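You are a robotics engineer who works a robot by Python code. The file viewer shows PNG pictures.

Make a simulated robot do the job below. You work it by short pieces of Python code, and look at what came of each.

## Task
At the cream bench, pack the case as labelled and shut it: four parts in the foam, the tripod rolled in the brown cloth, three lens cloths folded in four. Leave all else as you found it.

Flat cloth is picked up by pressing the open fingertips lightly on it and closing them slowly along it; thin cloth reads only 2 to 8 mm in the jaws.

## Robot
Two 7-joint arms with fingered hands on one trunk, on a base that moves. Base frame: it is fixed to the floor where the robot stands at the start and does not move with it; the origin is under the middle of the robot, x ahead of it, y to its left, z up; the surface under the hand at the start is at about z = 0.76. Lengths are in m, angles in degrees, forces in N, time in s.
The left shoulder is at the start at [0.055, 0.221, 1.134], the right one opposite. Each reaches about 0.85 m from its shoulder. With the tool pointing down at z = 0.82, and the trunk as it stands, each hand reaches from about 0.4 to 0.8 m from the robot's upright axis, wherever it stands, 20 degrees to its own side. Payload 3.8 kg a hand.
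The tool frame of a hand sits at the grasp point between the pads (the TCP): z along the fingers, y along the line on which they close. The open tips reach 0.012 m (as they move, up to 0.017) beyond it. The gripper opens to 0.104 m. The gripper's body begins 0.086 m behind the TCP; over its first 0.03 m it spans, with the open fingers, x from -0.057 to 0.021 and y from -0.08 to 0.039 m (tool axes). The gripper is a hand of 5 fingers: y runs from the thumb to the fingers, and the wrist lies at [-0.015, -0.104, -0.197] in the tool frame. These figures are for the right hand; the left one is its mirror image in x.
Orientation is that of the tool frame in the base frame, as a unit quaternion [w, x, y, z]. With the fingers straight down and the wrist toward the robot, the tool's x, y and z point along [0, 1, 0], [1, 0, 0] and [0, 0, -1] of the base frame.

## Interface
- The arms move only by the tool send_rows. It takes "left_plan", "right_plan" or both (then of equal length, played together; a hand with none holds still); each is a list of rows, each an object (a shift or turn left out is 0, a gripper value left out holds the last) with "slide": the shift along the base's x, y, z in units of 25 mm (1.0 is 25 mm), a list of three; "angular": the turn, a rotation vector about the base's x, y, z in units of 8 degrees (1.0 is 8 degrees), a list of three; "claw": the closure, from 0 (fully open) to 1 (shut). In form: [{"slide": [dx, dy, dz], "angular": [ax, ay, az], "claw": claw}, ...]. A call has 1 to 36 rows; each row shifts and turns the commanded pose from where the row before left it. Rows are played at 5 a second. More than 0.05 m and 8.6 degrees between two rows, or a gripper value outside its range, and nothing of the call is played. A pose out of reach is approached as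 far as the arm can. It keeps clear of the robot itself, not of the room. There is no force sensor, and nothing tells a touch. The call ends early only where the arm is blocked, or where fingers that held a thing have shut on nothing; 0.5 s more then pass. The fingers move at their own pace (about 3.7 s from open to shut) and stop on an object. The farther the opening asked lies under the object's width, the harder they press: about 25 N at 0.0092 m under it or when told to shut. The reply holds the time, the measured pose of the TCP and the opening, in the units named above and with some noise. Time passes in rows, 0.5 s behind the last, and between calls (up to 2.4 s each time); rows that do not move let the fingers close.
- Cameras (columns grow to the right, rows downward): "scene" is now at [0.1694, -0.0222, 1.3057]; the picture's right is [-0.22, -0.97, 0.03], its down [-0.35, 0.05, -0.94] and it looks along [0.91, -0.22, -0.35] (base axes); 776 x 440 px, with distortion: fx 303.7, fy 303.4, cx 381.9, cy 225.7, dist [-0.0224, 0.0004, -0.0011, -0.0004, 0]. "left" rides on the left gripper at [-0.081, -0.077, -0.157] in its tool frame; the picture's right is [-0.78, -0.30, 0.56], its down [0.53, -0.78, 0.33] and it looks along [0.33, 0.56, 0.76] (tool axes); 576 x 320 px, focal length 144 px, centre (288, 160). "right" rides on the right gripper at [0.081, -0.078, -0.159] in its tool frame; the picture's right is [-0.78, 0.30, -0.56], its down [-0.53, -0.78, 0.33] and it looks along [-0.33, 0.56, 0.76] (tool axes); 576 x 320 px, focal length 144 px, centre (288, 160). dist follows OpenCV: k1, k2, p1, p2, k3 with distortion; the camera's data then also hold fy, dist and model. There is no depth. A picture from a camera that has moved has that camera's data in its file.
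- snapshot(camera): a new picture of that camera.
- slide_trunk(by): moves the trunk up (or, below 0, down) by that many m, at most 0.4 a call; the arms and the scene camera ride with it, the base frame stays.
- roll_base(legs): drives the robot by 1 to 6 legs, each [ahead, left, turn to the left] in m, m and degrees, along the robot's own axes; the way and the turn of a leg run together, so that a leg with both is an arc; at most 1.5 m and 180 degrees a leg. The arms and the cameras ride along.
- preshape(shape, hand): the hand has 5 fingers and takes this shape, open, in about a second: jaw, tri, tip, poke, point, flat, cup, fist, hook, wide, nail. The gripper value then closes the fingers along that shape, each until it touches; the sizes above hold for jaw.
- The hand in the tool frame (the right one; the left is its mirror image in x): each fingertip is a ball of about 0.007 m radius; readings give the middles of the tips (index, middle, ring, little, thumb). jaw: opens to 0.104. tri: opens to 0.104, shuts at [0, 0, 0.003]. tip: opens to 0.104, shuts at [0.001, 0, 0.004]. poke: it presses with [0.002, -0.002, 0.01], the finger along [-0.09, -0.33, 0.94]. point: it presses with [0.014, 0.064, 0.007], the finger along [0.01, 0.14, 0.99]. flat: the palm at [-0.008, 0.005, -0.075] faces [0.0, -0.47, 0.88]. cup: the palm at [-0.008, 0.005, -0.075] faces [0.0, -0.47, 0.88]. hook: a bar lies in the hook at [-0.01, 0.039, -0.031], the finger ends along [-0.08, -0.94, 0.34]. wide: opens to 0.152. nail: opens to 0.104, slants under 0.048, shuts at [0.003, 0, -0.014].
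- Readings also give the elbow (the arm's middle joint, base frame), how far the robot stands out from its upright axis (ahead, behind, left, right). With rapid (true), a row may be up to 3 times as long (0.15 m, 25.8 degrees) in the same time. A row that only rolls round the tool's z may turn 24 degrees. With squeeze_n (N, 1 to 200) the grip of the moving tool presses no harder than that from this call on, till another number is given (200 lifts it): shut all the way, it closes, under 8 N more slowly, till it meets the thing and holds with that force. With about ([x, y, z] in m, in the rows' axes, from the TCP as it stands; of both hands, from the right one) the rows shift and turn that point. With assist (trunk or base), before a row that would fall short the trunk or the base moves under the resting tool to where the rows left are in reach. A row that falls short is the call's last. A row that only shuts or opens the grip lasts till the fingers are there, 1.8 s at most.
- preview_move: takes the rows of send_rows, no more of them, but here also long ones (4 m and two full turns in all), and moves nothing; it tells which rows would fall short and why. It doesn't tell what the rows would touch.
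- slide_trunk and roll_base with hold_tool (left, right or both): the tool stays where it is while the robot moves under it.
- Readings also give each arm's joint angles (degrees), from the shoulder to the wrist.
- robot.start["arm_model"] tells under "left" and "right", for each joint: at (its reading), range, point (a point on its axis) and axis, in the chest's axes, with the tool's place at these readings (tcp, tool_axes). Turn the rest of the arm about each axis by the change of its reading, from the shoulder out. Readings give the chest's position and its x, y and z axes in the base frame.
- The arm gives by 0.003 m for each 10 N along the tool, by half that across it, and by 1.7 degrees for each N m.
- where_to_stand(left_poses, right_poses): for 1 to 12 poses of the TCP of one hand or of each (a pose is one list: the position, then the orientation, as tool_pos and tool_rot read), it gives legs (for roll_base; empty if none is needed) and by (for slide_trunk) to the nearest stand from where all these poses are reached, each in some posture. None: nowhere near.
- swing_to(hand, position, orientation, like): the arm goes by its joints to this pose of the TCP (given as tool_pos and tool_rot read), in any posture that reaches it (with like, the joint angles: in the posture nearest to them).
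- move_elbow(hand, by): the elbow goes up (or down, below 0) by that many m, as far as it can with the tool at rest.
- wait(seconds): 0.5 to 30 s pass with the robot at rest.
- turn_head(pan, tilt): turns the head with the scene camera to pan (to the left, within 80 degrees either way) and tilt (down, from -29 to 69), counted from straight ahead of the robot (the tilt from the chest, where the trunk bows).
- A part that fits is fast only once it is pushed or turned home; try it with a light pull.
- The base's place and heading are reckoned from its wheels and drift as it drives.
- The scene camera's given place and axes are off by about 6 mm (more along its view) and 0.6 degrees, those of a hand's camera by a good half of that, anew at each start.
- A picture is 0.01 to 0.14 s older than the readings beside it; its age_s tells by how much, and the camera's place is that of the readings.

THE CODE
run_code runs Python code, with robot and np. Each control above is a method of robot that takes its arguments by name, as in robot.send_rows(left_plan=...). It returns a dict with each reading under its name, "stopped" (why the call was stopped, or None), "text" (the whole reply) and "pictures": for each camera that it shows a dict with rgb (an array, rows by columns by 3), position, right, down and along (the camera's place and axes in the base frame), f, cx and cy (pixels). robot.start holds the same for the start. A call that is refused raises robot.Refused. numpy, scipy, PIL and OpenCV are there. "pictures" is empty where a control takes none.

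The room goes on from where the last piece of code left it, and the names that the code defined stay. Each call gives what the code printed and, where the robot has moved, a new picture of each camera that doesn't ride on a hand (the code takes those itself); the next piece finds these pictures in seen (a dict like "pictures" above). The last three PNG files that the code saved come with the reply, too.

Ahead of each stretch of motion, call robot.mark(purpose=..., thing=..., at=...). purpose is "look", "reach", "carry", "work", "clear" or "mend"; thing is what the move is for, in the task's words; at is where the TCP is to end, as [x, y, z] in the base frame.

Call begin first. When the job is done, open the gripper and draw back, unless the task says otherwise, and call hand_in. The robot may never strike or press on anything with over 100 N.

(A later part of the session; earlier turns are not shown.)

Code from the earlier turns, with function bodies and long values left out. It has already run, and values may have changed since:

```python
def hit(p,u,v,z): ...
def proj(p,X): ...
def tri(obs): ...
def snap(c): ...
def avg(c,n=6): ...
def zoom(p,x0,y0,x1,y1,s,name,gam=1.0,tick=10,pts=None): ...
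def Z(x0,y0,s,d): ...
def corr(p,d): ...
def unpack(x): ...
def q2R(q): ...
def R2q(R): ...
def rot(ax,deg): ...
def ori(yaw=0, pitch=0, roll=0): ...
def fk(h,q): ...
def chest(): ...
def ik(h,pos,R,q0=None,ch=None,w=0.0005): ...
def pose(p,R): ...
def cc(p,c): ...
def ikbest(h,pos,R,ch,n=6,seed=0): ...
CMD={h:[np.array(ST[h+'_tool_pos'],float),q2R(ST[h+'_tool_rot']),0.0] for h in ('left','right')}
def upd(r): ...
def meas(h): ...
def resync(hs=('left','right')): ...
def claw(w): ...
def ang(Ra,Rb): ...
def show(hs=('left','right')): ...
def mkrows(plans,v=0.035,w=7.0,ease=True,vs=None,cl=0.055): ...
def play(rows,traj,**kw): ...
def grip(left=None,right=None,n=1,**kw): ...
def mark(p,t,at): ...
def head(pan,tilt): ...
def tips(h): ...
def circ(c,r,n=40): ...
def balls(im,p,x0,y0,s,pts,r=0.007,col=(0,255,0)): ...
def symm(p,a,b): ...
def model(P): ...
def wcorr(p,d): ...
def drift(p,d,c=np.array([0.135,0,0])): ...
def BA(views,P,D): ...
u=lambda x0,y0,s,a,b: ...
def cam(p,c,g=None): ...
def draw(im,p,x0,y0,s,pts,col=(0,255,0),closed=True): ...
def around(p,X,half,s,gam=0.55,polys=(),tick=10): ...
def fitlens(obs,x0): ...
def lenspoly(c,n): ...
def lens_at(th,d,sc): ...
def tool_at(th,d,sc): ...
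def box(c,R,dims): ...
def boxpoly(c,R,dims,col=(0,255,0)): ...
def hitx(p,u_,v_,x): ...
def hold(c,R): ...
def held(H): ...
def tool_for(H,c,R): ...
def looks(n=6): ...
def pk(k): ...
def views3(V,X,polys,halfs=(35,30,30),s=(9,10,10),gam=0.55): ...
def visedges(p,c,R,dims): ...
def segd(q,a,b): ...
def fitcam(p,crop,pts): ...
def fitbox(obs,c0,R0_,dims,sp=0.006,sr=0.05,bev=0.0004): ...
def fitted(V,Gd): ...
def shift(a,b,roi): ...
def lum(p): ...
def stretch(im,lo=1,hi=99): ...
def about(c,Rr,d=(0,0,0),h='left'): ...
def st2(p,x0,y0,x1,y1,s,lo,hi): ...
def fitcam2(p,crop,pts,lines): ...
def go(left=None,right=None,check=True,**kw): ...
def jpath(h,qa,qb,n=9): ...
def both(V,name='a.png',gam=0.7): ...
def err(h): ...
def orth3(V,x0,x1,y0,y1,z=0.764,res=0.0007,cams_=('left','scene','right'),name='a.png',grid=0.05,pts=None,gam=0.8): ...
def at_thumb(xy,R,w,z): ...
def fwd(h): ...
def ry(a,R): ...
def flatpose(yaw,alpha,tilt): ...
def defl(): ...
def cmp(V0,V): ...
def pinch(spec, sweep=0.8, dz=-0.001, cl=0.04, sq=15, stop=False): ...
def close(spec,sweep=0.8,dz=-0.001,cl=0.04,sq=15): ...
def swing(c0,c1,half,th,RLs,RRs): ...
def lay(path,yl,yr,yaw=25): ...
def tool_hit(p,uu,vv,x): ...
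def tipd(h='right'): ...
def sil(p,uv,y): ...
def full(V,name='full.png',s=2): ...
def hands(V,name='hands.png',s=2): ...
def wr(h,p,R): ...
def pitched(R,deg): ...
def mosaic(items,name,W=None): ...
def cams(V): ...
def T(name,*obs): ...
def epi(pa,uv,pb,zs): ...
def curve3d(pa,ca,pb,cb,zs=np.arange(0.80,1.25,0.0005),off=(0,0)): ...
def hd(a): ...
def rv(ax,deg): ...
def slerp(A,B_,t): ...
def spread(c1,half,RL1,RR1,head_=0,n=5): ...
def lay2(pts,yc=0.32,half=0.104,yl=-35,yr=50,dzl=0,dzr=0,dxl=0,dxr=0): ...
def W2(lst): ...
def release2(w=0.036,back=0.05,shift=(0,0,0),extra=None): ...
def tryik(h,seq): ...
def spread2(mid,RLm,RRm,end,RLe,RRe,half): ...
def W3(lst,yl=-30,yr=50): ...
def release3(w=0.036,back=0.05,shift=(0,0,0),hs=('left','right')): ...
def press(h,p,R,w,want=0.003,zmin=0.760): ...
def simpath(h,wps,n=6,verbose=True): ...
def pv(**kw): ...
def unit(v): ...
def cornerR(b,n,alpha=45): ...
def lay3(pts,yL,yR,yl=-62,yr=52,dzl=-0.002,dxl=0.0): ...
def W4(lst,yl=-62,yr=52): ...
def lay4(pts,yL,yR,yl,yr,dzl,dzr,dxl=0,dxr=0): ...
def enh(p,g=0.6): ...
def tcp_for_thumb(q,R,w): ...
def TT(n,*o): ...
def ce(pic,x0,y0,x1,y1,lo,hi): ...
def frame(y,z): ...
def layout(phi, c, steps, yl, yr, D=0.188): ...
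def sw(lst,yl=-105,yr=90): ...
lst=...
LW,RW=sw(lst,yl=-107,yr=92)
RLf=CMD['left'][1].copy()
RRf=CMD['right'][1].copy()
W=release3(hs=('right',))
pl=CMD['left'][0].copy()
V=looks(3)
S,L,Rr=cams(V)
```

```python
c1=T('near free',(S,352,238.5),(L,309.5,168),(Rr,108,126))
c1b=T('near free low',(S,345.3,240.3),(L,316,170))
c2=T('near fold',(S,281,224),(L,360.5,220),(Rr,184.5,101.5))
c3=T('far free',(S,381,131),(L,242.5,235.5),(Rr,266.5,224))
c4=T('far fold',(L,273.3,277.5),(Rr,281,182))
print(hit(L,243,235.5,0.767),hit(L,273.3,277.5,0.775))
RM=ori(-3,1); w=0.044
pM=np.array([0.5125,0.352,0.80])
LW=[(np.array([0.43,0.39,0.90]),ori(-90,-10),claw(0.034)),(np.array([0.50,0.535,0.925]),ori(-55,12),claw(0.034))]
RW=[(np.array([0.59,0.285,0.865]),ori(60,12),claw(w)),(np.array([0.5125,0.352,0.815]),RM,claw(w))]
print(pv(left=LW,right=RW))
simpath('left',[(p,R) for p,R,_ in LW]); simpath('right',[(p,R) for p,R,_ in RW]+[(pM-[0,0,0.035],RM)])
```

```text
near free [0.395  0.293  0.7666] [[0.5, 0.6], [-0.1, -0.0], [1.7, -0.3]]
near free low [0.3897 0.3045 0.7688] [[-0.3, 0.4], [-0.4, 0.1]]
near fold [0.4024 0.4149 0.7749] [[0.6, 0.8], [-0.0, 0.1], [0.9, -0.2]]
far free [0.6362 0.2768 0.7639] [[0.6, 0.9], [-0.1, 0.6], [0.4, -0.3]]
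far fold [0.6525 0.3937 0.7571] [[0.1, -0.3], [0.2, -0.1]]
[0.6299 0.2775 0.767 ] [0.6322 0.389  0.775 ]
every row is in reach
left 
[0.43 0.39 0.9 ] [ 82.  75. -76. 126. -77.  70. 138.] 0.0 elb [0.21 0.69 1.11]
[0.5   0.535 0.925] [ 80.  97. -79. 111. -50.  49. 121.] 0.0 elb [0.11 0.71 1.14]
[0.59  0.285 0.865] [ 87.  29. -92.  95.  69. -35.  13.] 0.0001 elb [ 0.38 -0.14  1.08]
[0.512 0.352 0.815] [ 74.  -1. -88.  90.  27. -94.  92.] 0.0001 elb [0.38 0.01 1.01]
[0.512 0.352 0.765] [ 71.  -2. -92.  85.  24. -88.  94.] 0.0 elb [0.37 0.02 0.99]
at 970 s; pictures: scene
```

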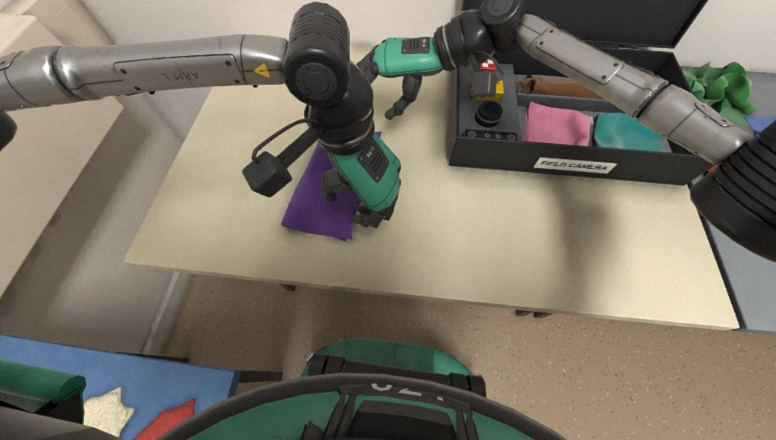

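```python
RM=ori(-5,1)
RW=[(np.array([0.595,0.28,0.865]),ori(66,13),claw(w)),(np.array([0.517,0.350,0.805]),RM,claw(w))]
LW=[(np.array([0.435,0.41,0.90]),ori(-88,-8),claw(0.034)),(np.array([0.505,0.545,0.925]),ori(-55,12),claw(0.034))]
mark('reach','purple lens cloth: second fold',RW[-1][0])
go(left=LW,right=RW,v=0.022,w=6.5)
V=looks(3); S,L,Rr=cams(V)
show(['right','left']); print(tips('right'))
mosaic([(enh(V['scene'],0.7),260,90,410,260,5),(enh(V['right'],0.7),170,120,400,320,4.4)],'a.png')
mosaic([(enh(V['left'],0.7),300,60,500,220,6)],'b.png')
```

```text
t 973.9 stopped None
right [0.517  0.3501 0.806 ] err [0.  0.1 1. ] ang 0.7 open 0.0441 q [81.6, -2.0, -95.8, 87.8, 35.6, -89.7, 98.2] elb [0.392, 0.0178, 1.0429]
left [0.5042 0.5446 0.9232] err [-0.8 -0.4 -1.8] ang 0.2 open 0.0359 q [76.1, 96.6, -75.0, 109.3, -48.7, 49.7, 119.5] elb [0.1109, 0.7131, 1.142]
[[0.5462 0.3535 0.8017]
 [0.5435 0.3365 0.8031]
 [0.543  0.3196 0.8058]
 [0.5444 0.3045 0.8178]
 [0.4874 0.3512 0.802 ]]
at 974 s; pictures: scene, a.png, b.png
```

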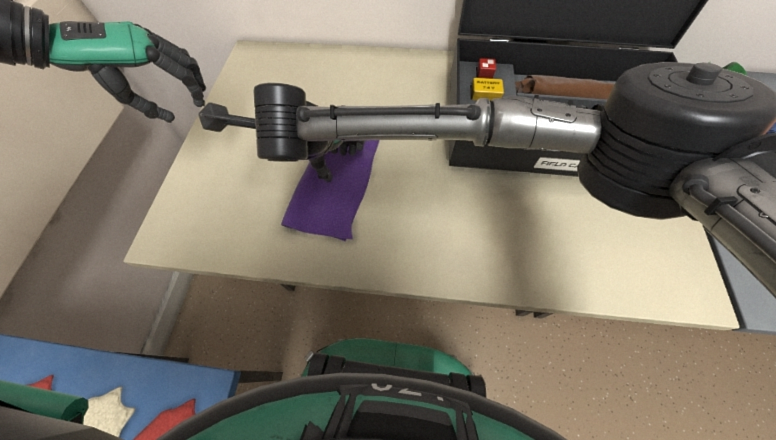

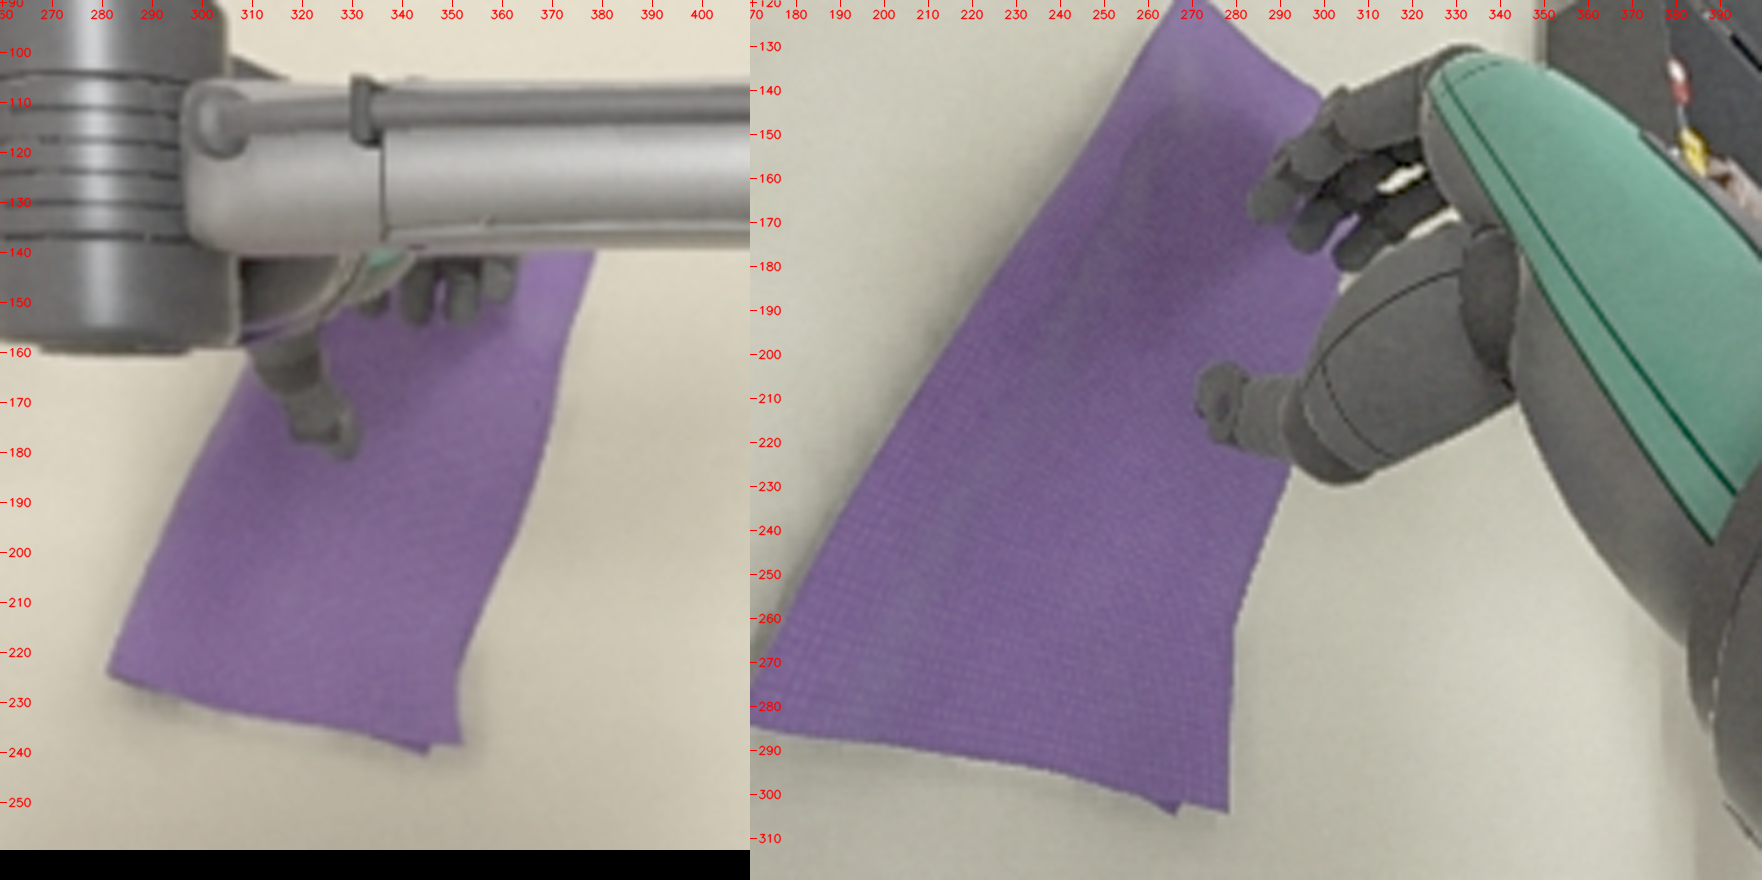

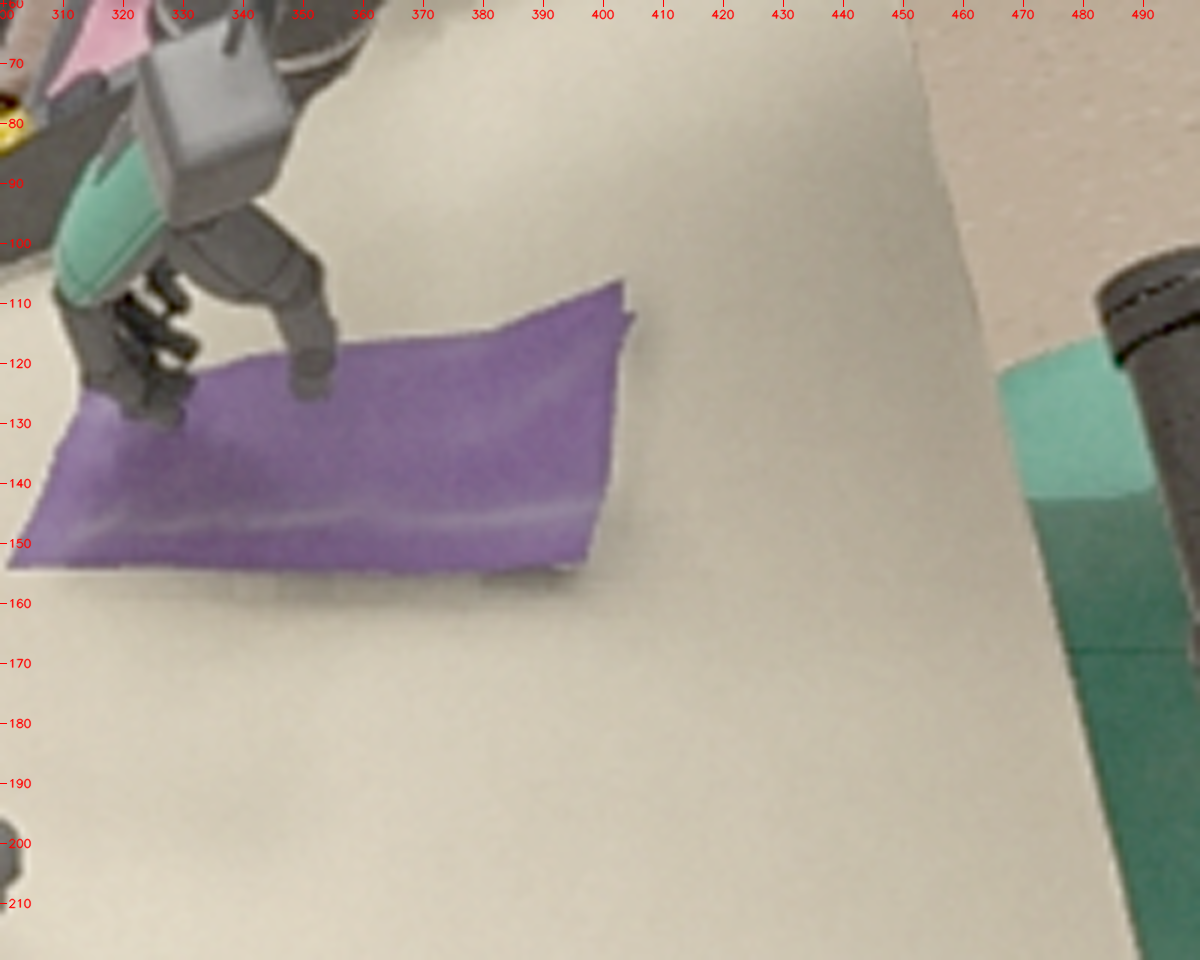

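```python
print(hit(Rr,278,304,0.766),hit(Rr,225,291,0.768),hit(Rr,285,130,0.768),hit(Rr,299,141,0.766),hit(Rr,303,186,0.766),hit(Rr,215,200,0.775))
p=np.array([0.5165,0.349,0.768])
mark('reach','purple lens cloth: second fold',p)
p=press('right',p,RM,w,want=0.0055,zmin=0.762)
print(err('right') if callable(err) else '', tips('right'))
```

```text
[0.3897 0.2956 0.766 ] [0.3957 0.3661 0.768 ] [0.6381 0.3608 0.768 ] [0.637  0.3231 0.766 ] [0.549  0.2918 0.766 ] [0.4736 0.4174 0.775 ]
z 0.768 err 2.8
z 0.7653 err 5.6
[0.0002 0.0005 0.0056] [[0.5459 0.353  0.7665]
 [0.5432 0.336  0.768 ]
 [0.5428 0.3191 0.7706]
 [0.5443 0.304  0.7826]
 [0.4871 0.3505 0.767 ]]
at 976 s; pictures: scene
```

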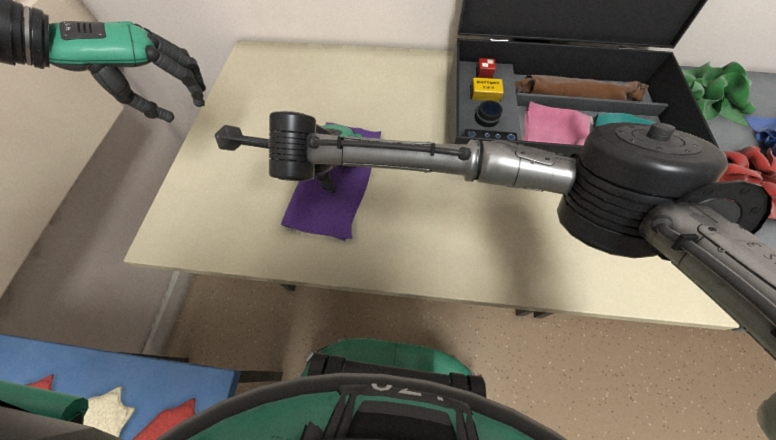

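```python
close({'right':(CMD['right'][0].copy(),RM,w)},sweep=0,dz=0)
V=looks(3); S,L,Rr=cams(V)
print(tips('right'))
mosaic([(enh(V['scene'],0.7),260,90,410,260,5),(enh(V['right'],0.7),170,110,400,310,4.4)],'a.png')
mosaic([(enh(V['left'],0.7),290,80,420,180,10)],'b.png')
```

```text
t 979.7 stopped None
right [0.5173 0.3493 0.7702] err [0.8 0.3 4.9] ang 0.6 open 0.0105 q [72.4, -1.9, -92.7, 84.9, 25.9, -89.0, 94.6] elb [0.375, 0.0179, 1.001]
[[0.529  0.3543 0.7671]
 [0.5279 0.3387 0.7676]
 [0.5238 0.3211 0.7706]
 [0.5239 0.3059 0.7825]
 [0.5134 0.3504 0.7705]]
at 980 s; pictures: scene, a.png, b.png
```

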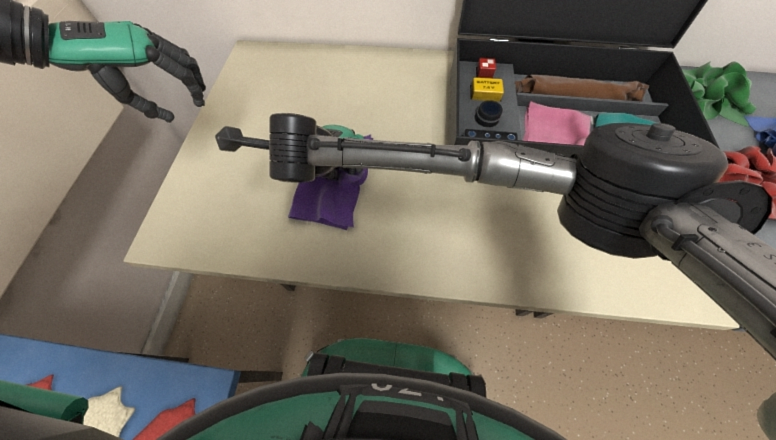

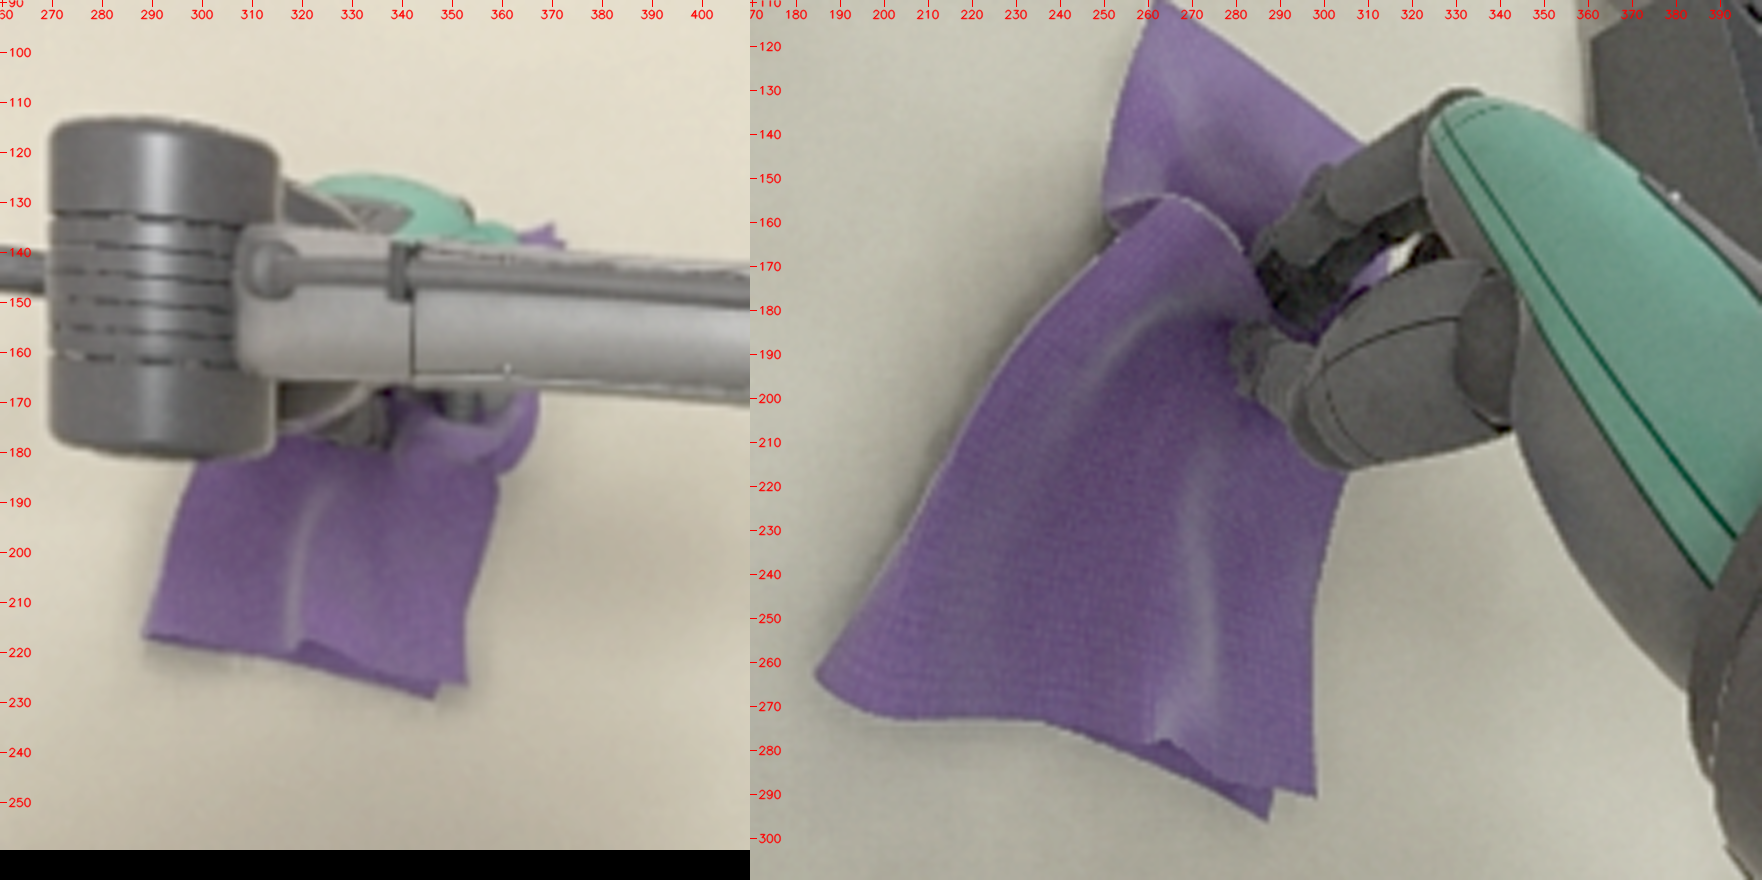

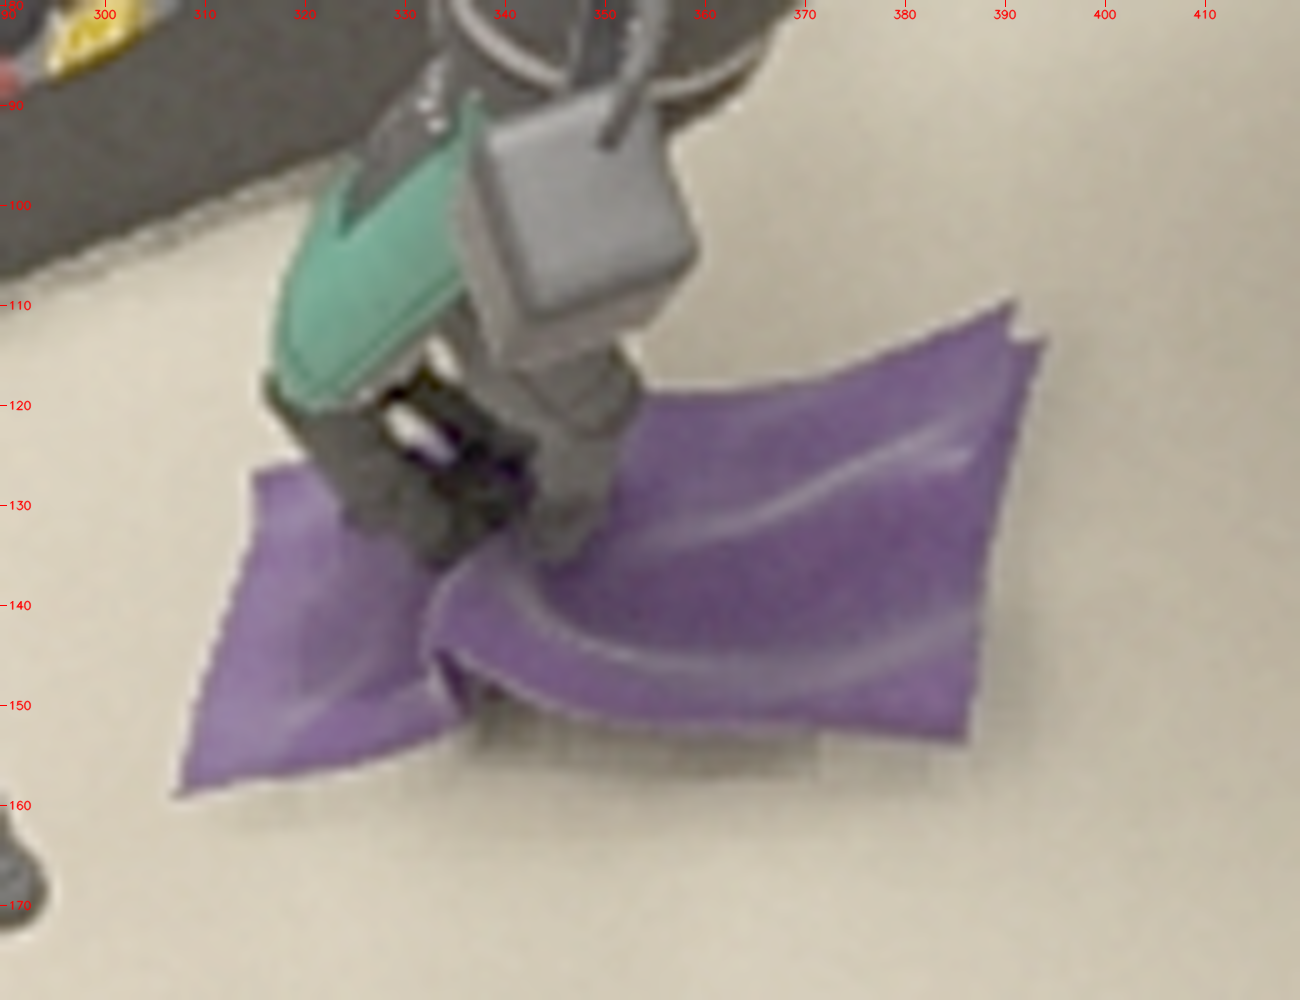

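```python
RW=[(np.array([0.517,0.349,0.83]),RM,1)]
mark('work','purple lens cloth: second fold',RW[-1][0])
go(right=RW,v=0.008)
V=looks(3); S,L,Rr=cams(V)
show(['right'])
mosaic([(enh(V['scene'],0.7),270,120,400,240,7),(enh(V['right'],0.7),190,130,350,290,5.5)],'a.png')
mosaic([(enh(V['left'],0.7),290,70,420,170,10)],'b.png')
```

```text
t 982.2 stopped None
right [0.5176 0.349  0.8314] err [0.6 0.  1.4] ang 0.8 open 0.0062 q [76.1, -1.4, -86.9, 89.9, 29.5, -95.7, 91.5] elb [0.384, 0.0149, 1.021]
at 982 s; pictures: scene, a.png, b.png
```

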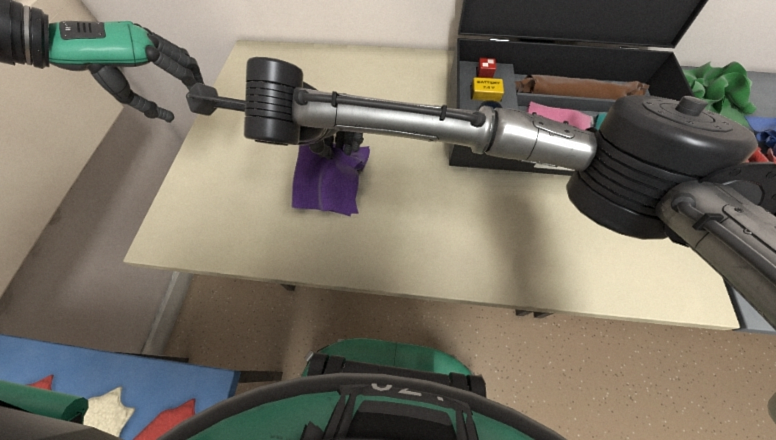

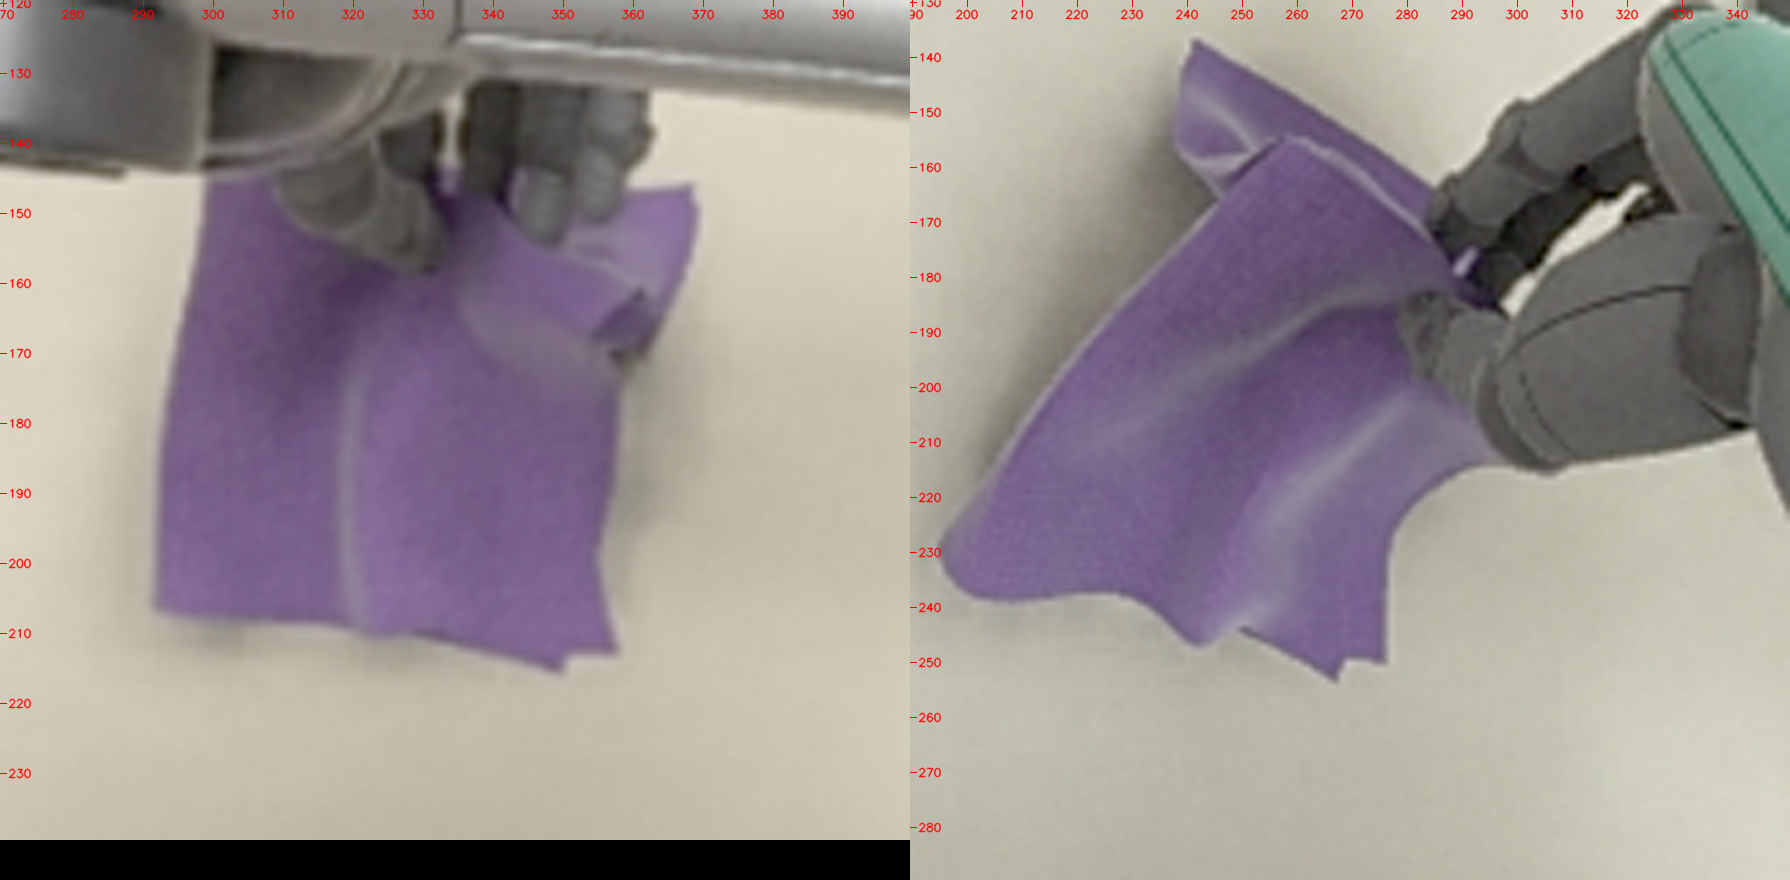

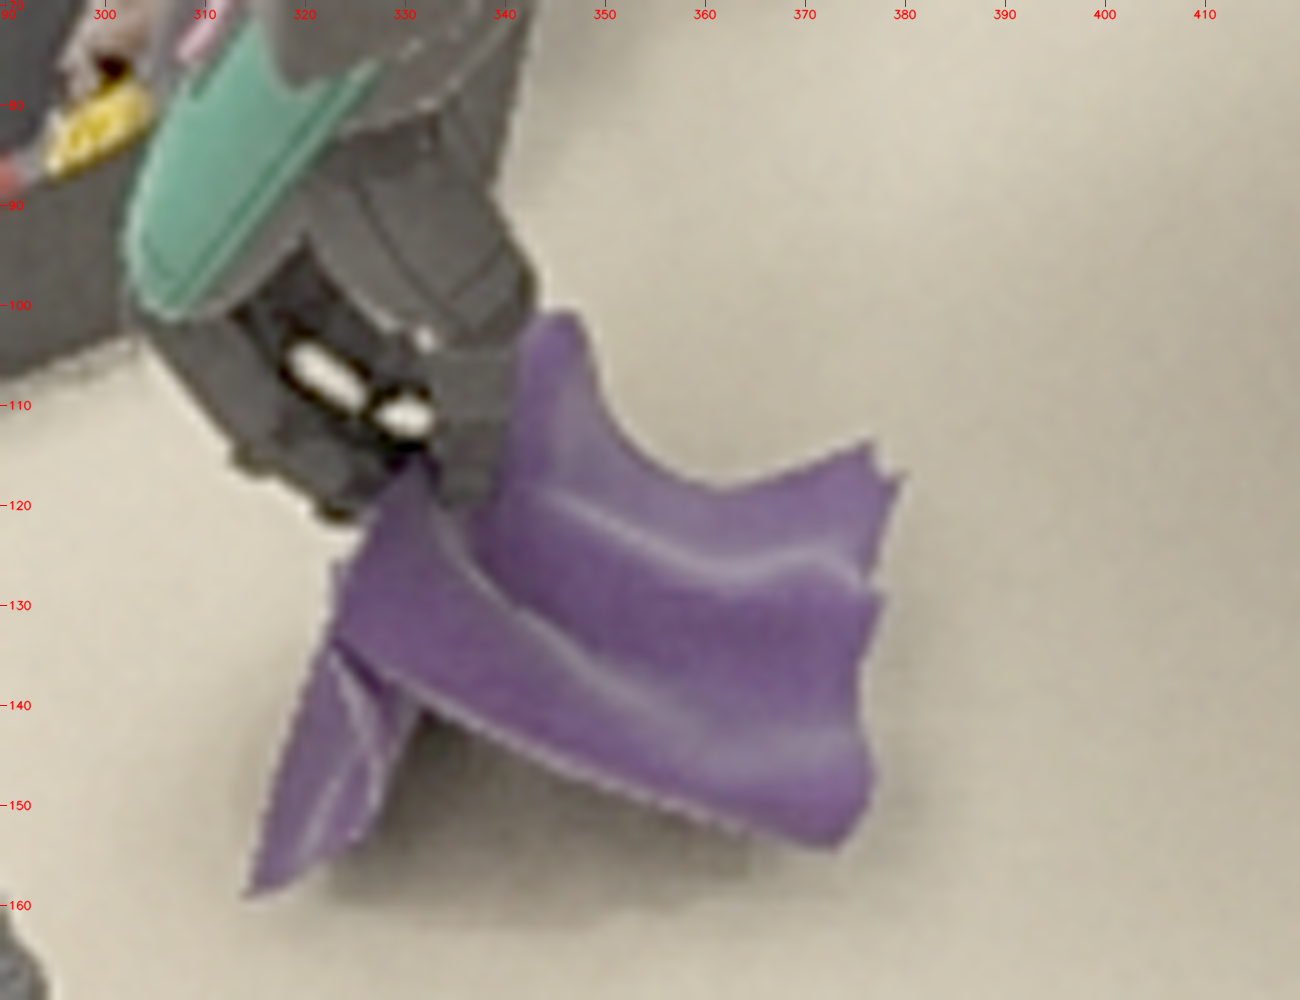

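```python
RW=[(np.array([0.517,0.347,0.87]),RM,1),(np.array([0.52,0.325,0.905]),ori(-12,1),1)]
mark('work','purple lens cloth: second fold',RW[-1][0])
go(right=RW,v=0.008)
V=looks(3); S,L,Rr=cams(V)
show(['right'])
mosaic([(enh(V['scene'],0.7),280,100,400,220,8),(enh(V['right'],0.7),190,130,350,290,5.5)],'a.png')
mosaic([(enh(V['left'],0.7),280,50,400,160,10)],'b.png')
```

```text
t 985.1 stopped None
right [0.5205 0.3245 0.9066] err [ 0.5 -0.5  1.6] ang 0.5 open 0.0062 q [84.4, 0.6, -82.8, 94.8, 38.2, -105.0, 96.4] elb [0.3991, 0.005, 1.0651]
at 985 s; pictures: scene, a.png, b.png
```

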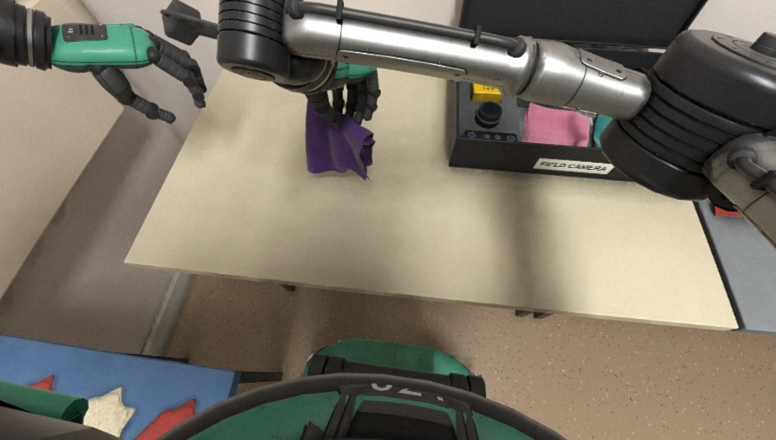

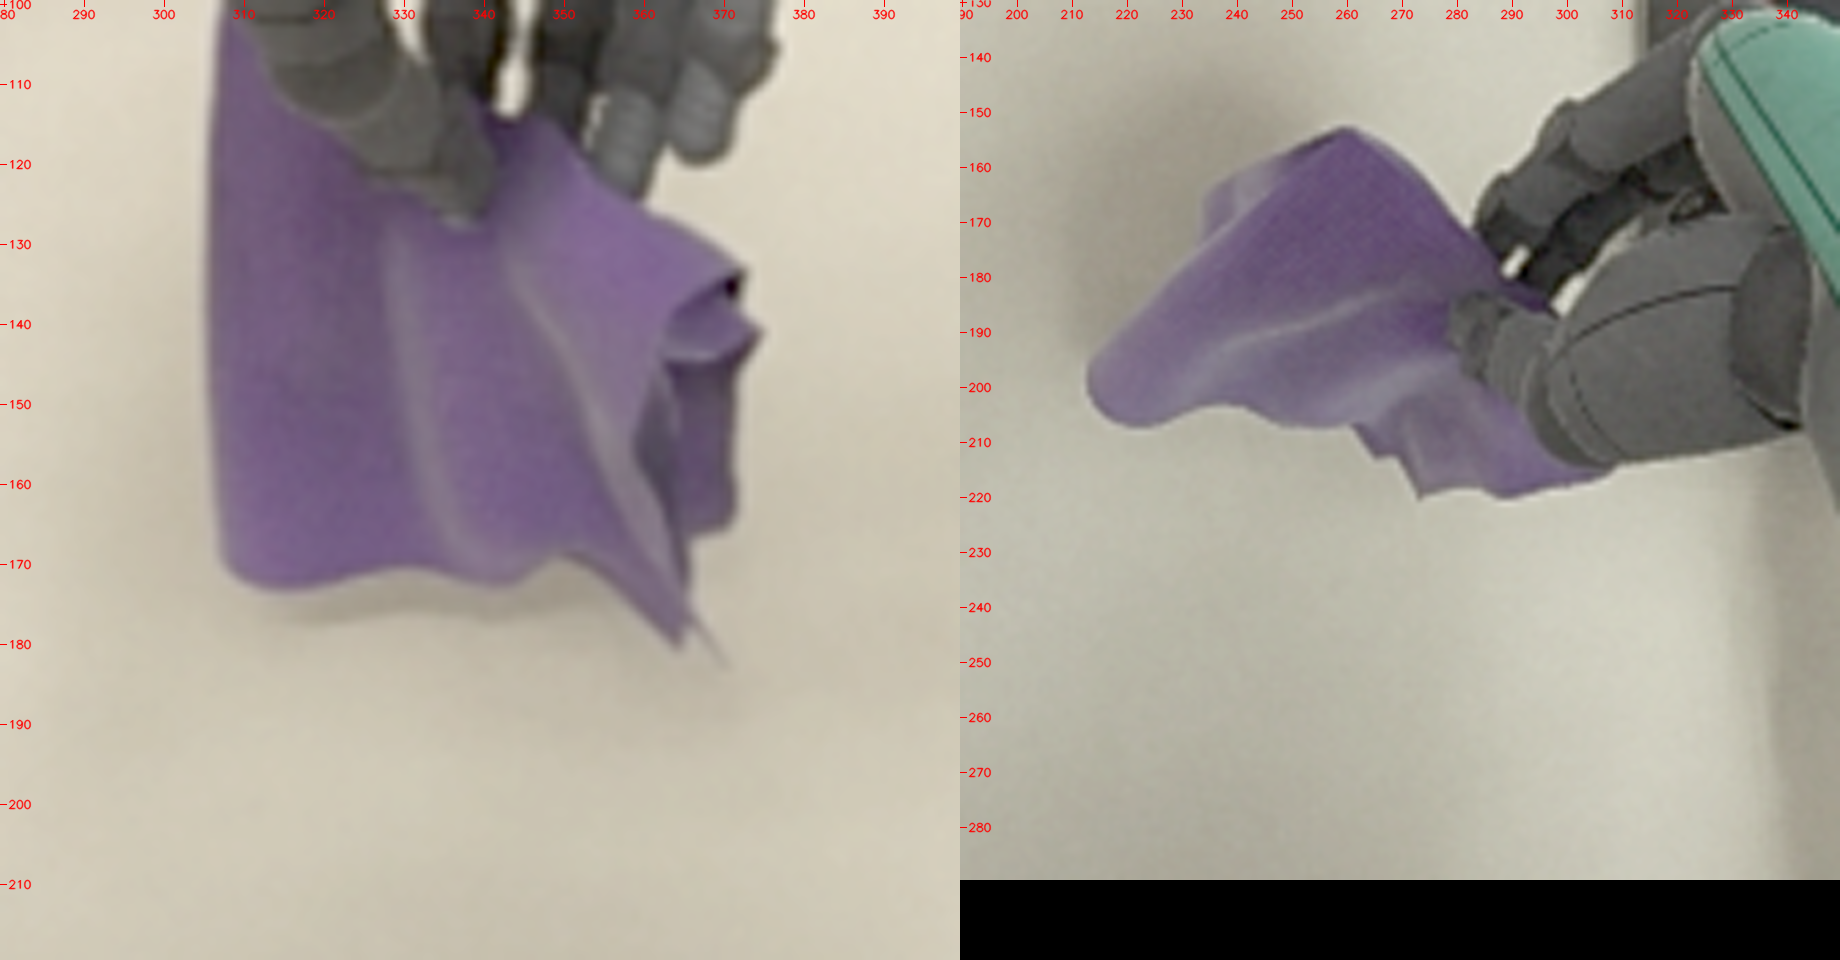

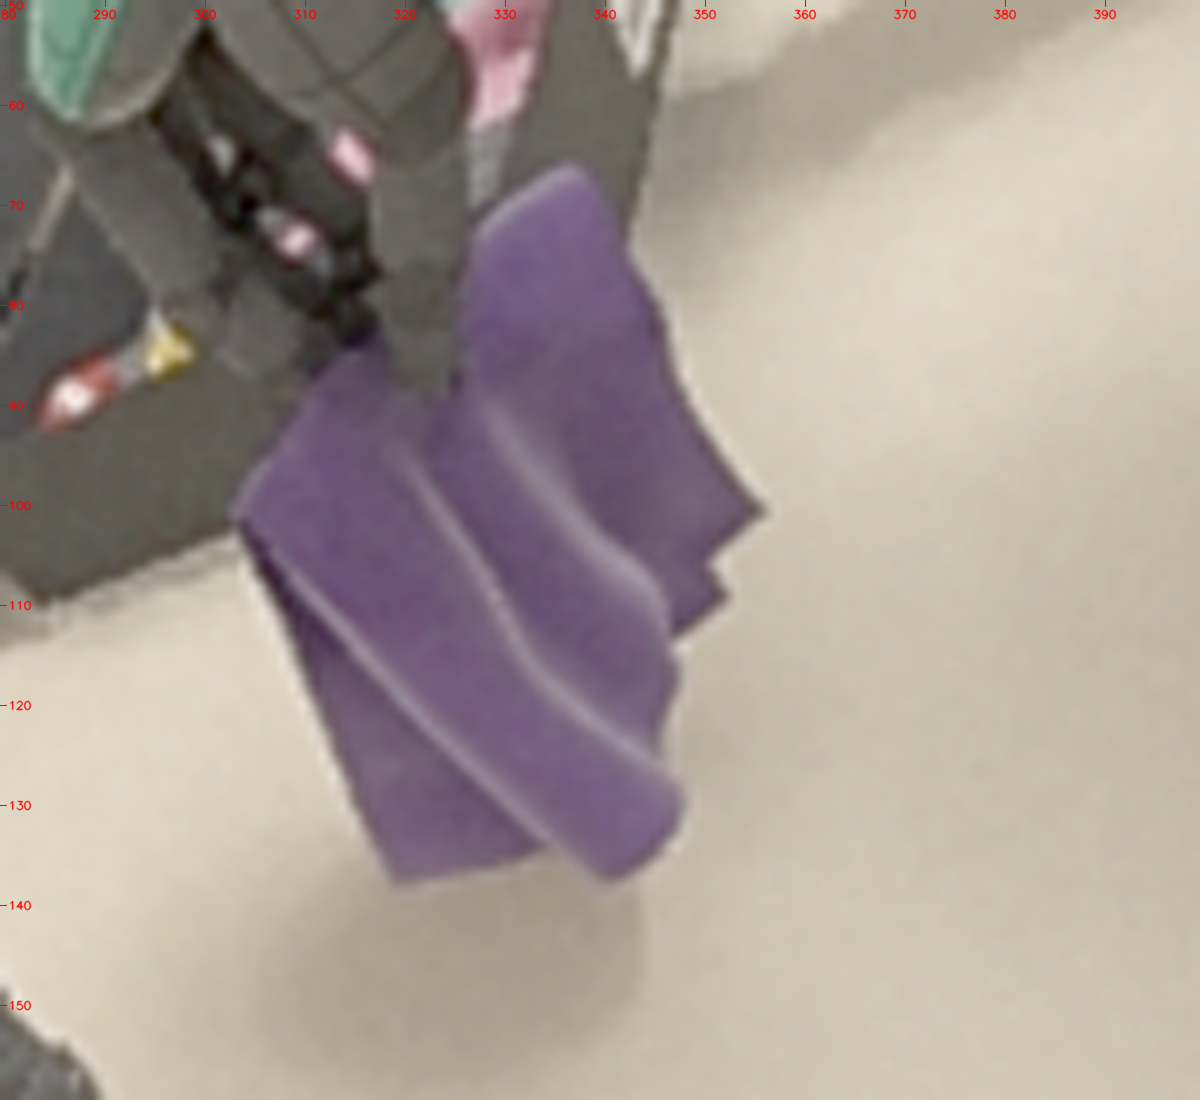

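```python
pR=meas('right')[0]; RRc=CMD['right'][1]
for n,o_ in [('foldfold',((L,303,101),(Rr,259,153))),('ridge end',((S,372.5,133),(L,337,66))),('near corner',((S,370.5,183),(L,356,100.5),(Rr,273,220))),('near low corner',((S,364.5,181),(L,352.5,109),(Rr,265,213))),('near tube end',((S,308,171),(L,341,137.5),(Rr,213,199))),('far tube end',((L,319,138),(Rr,235,164)))]:
    q=T(n,*o_); print('   tool',np.round(RRc.T@(q-pR),3))
yc=-0.128
RW=[(np.array([0.51,0.16,0.915]),ori(-6,1),1),(np.array([0.515,-0.06,0.912]),ori(0,0),1),(np.array([0.545,yc,0.905]),ori(3,-2),1),(np.array([0.625,yc,0.884]),ori(3,-4),1),(np.array([0.668,yc,0.846]),ori(3,-4),1),(np.array([0.693,yc,0.815]),ori(3,-4),1),(np.array([0.70,yc,0.802]),ori(3,-4),1)]
print(pv(right=RW)); simpath('right',[(p,R) for p,R,_ in RW])
```

```text
foldfold [0.5366 0.3773 0.9286] [[0.4, -0.1], [-0.0, -0.7]]
   tool [ 0.055  0.005 -0.022]
ridge end [0.4985 0.2684 0.9075] [[-0.1, 0.8], [-0.5, -0.1]]
   tool [-0.059 -0.01  -0.001]
near corner [0.486  0.276  0.8059] [[-0.8, -0.9], [0.8, 1.1], [1.9, 0.1]]
   tool [-0.055 -0.025  0.1  ]
near low corner [0.4968 0.2891 0.7937] [[-1.0, -0.8], [0.7, 1.1], [2.1, 0.2]]
   tool [-0.04  -0.018  0.113]
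near tube end [0.4997 0.3883 0.8079] [[-1.5, -2.6], [2.9, 1.1], [3.3, -1.1]]
   tool [ 0.058 -0.035  0.098]
far tube end [0.5629 0.3795 0.8135] [[0.2, -0.0], [-0.0, -0.2]]
   tool [0.063 0.028 0.094]
every row is in reach
right 
[0.51  0.16  0.915] [ 83.  36. -79. 125.  41. -99.  88.] 0.0 elb [ 0.36 -0.17  1.07]
[ 0.515 -0.06   0.912] [ 79.  83. -75. 133.  55. -66.  57.] 0.0 elb [ 0.18 -0.31  1.12]
[ 0.545 -0.128  0.905] [ 79.  86. -75. 121.  66. -58.  39.] 0.0 elb [ 0.16 -0.31  1.13]
[ 0.625 -0.128  0.884] [ 80.  70. -75. 101.  67. -59.  32.] 0.0 elb [ 0.24 -0.29  1.1 ]
[ 0.668 -0.128  0.846] [ 79.  61. -77.  88.  66. -55.  28.] 0.0 elb [ 0.27 -0.26  1.08]
[ 0.693 -0.128  0.815] [ 77.  56. -78.  79.  66. -51.  25.] 0.0 elb [ 0.29 -0.25  1.07]
[ 0.7   -0.128  0.802] [ 76.  54. -78.  75.  66. -50.  24.] 0.0 elb [ 0.3  -0.24  1.06]
at 986 s; pictures: scene
```

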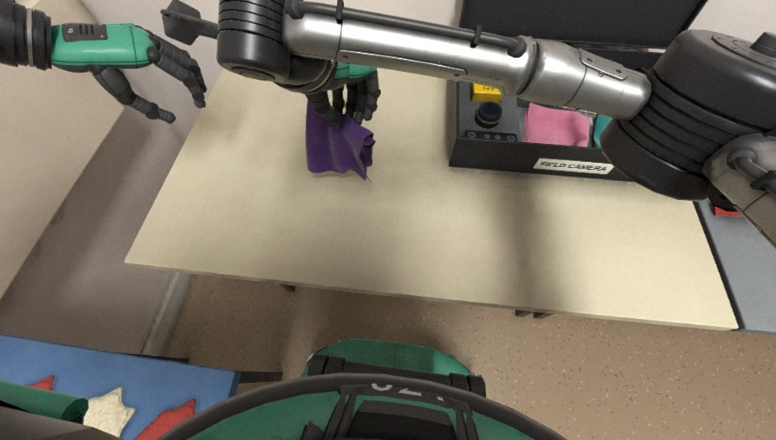

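```python
RW=[(np.array([0.51,0.16,0.915]),ori(-4,1),1),(np.array([0.515,-0.06,0.912]),ori(3,0),1),(np.array([0.545,yc,0.905]),ori(6,-2),1)]
RW2=[(np.array([0.625,yc,0.884]),ori(6,-4),1),(np.array([0.668,yc,0.848]),ori(6,-4),1),(np.array([0.697,yc,0.820]),ori(6,-4),1),(np.array([0.703,yc,0.808]),ori(6,-4),1)]
mark('carry','purple lens cloth',RW2[-1][0])
go(right=RW+RW2[:1],v=0.022,w=5)
V=looks(3); S,L,Rr=cams(V)
show(['right'])
mosaic([(enh(V['scene'],0.7),500,60,700,220,5),(enh(V['right'],0.7),170,130,370,300,4.5)],'a.png')
```

```text
t 991.3 stopped None
right [ 0.6257 -0.1283  0.8855] err [ 0.7 -0.3  1.5] ang 0.5 open 0.0062 q [81.0, 70.1, -75.6, 99.7, 69.6, -58.8, 26.9] elb [0.2381, -0.2869, 1.102]
at 991 s; pictures: scene, a.png
```

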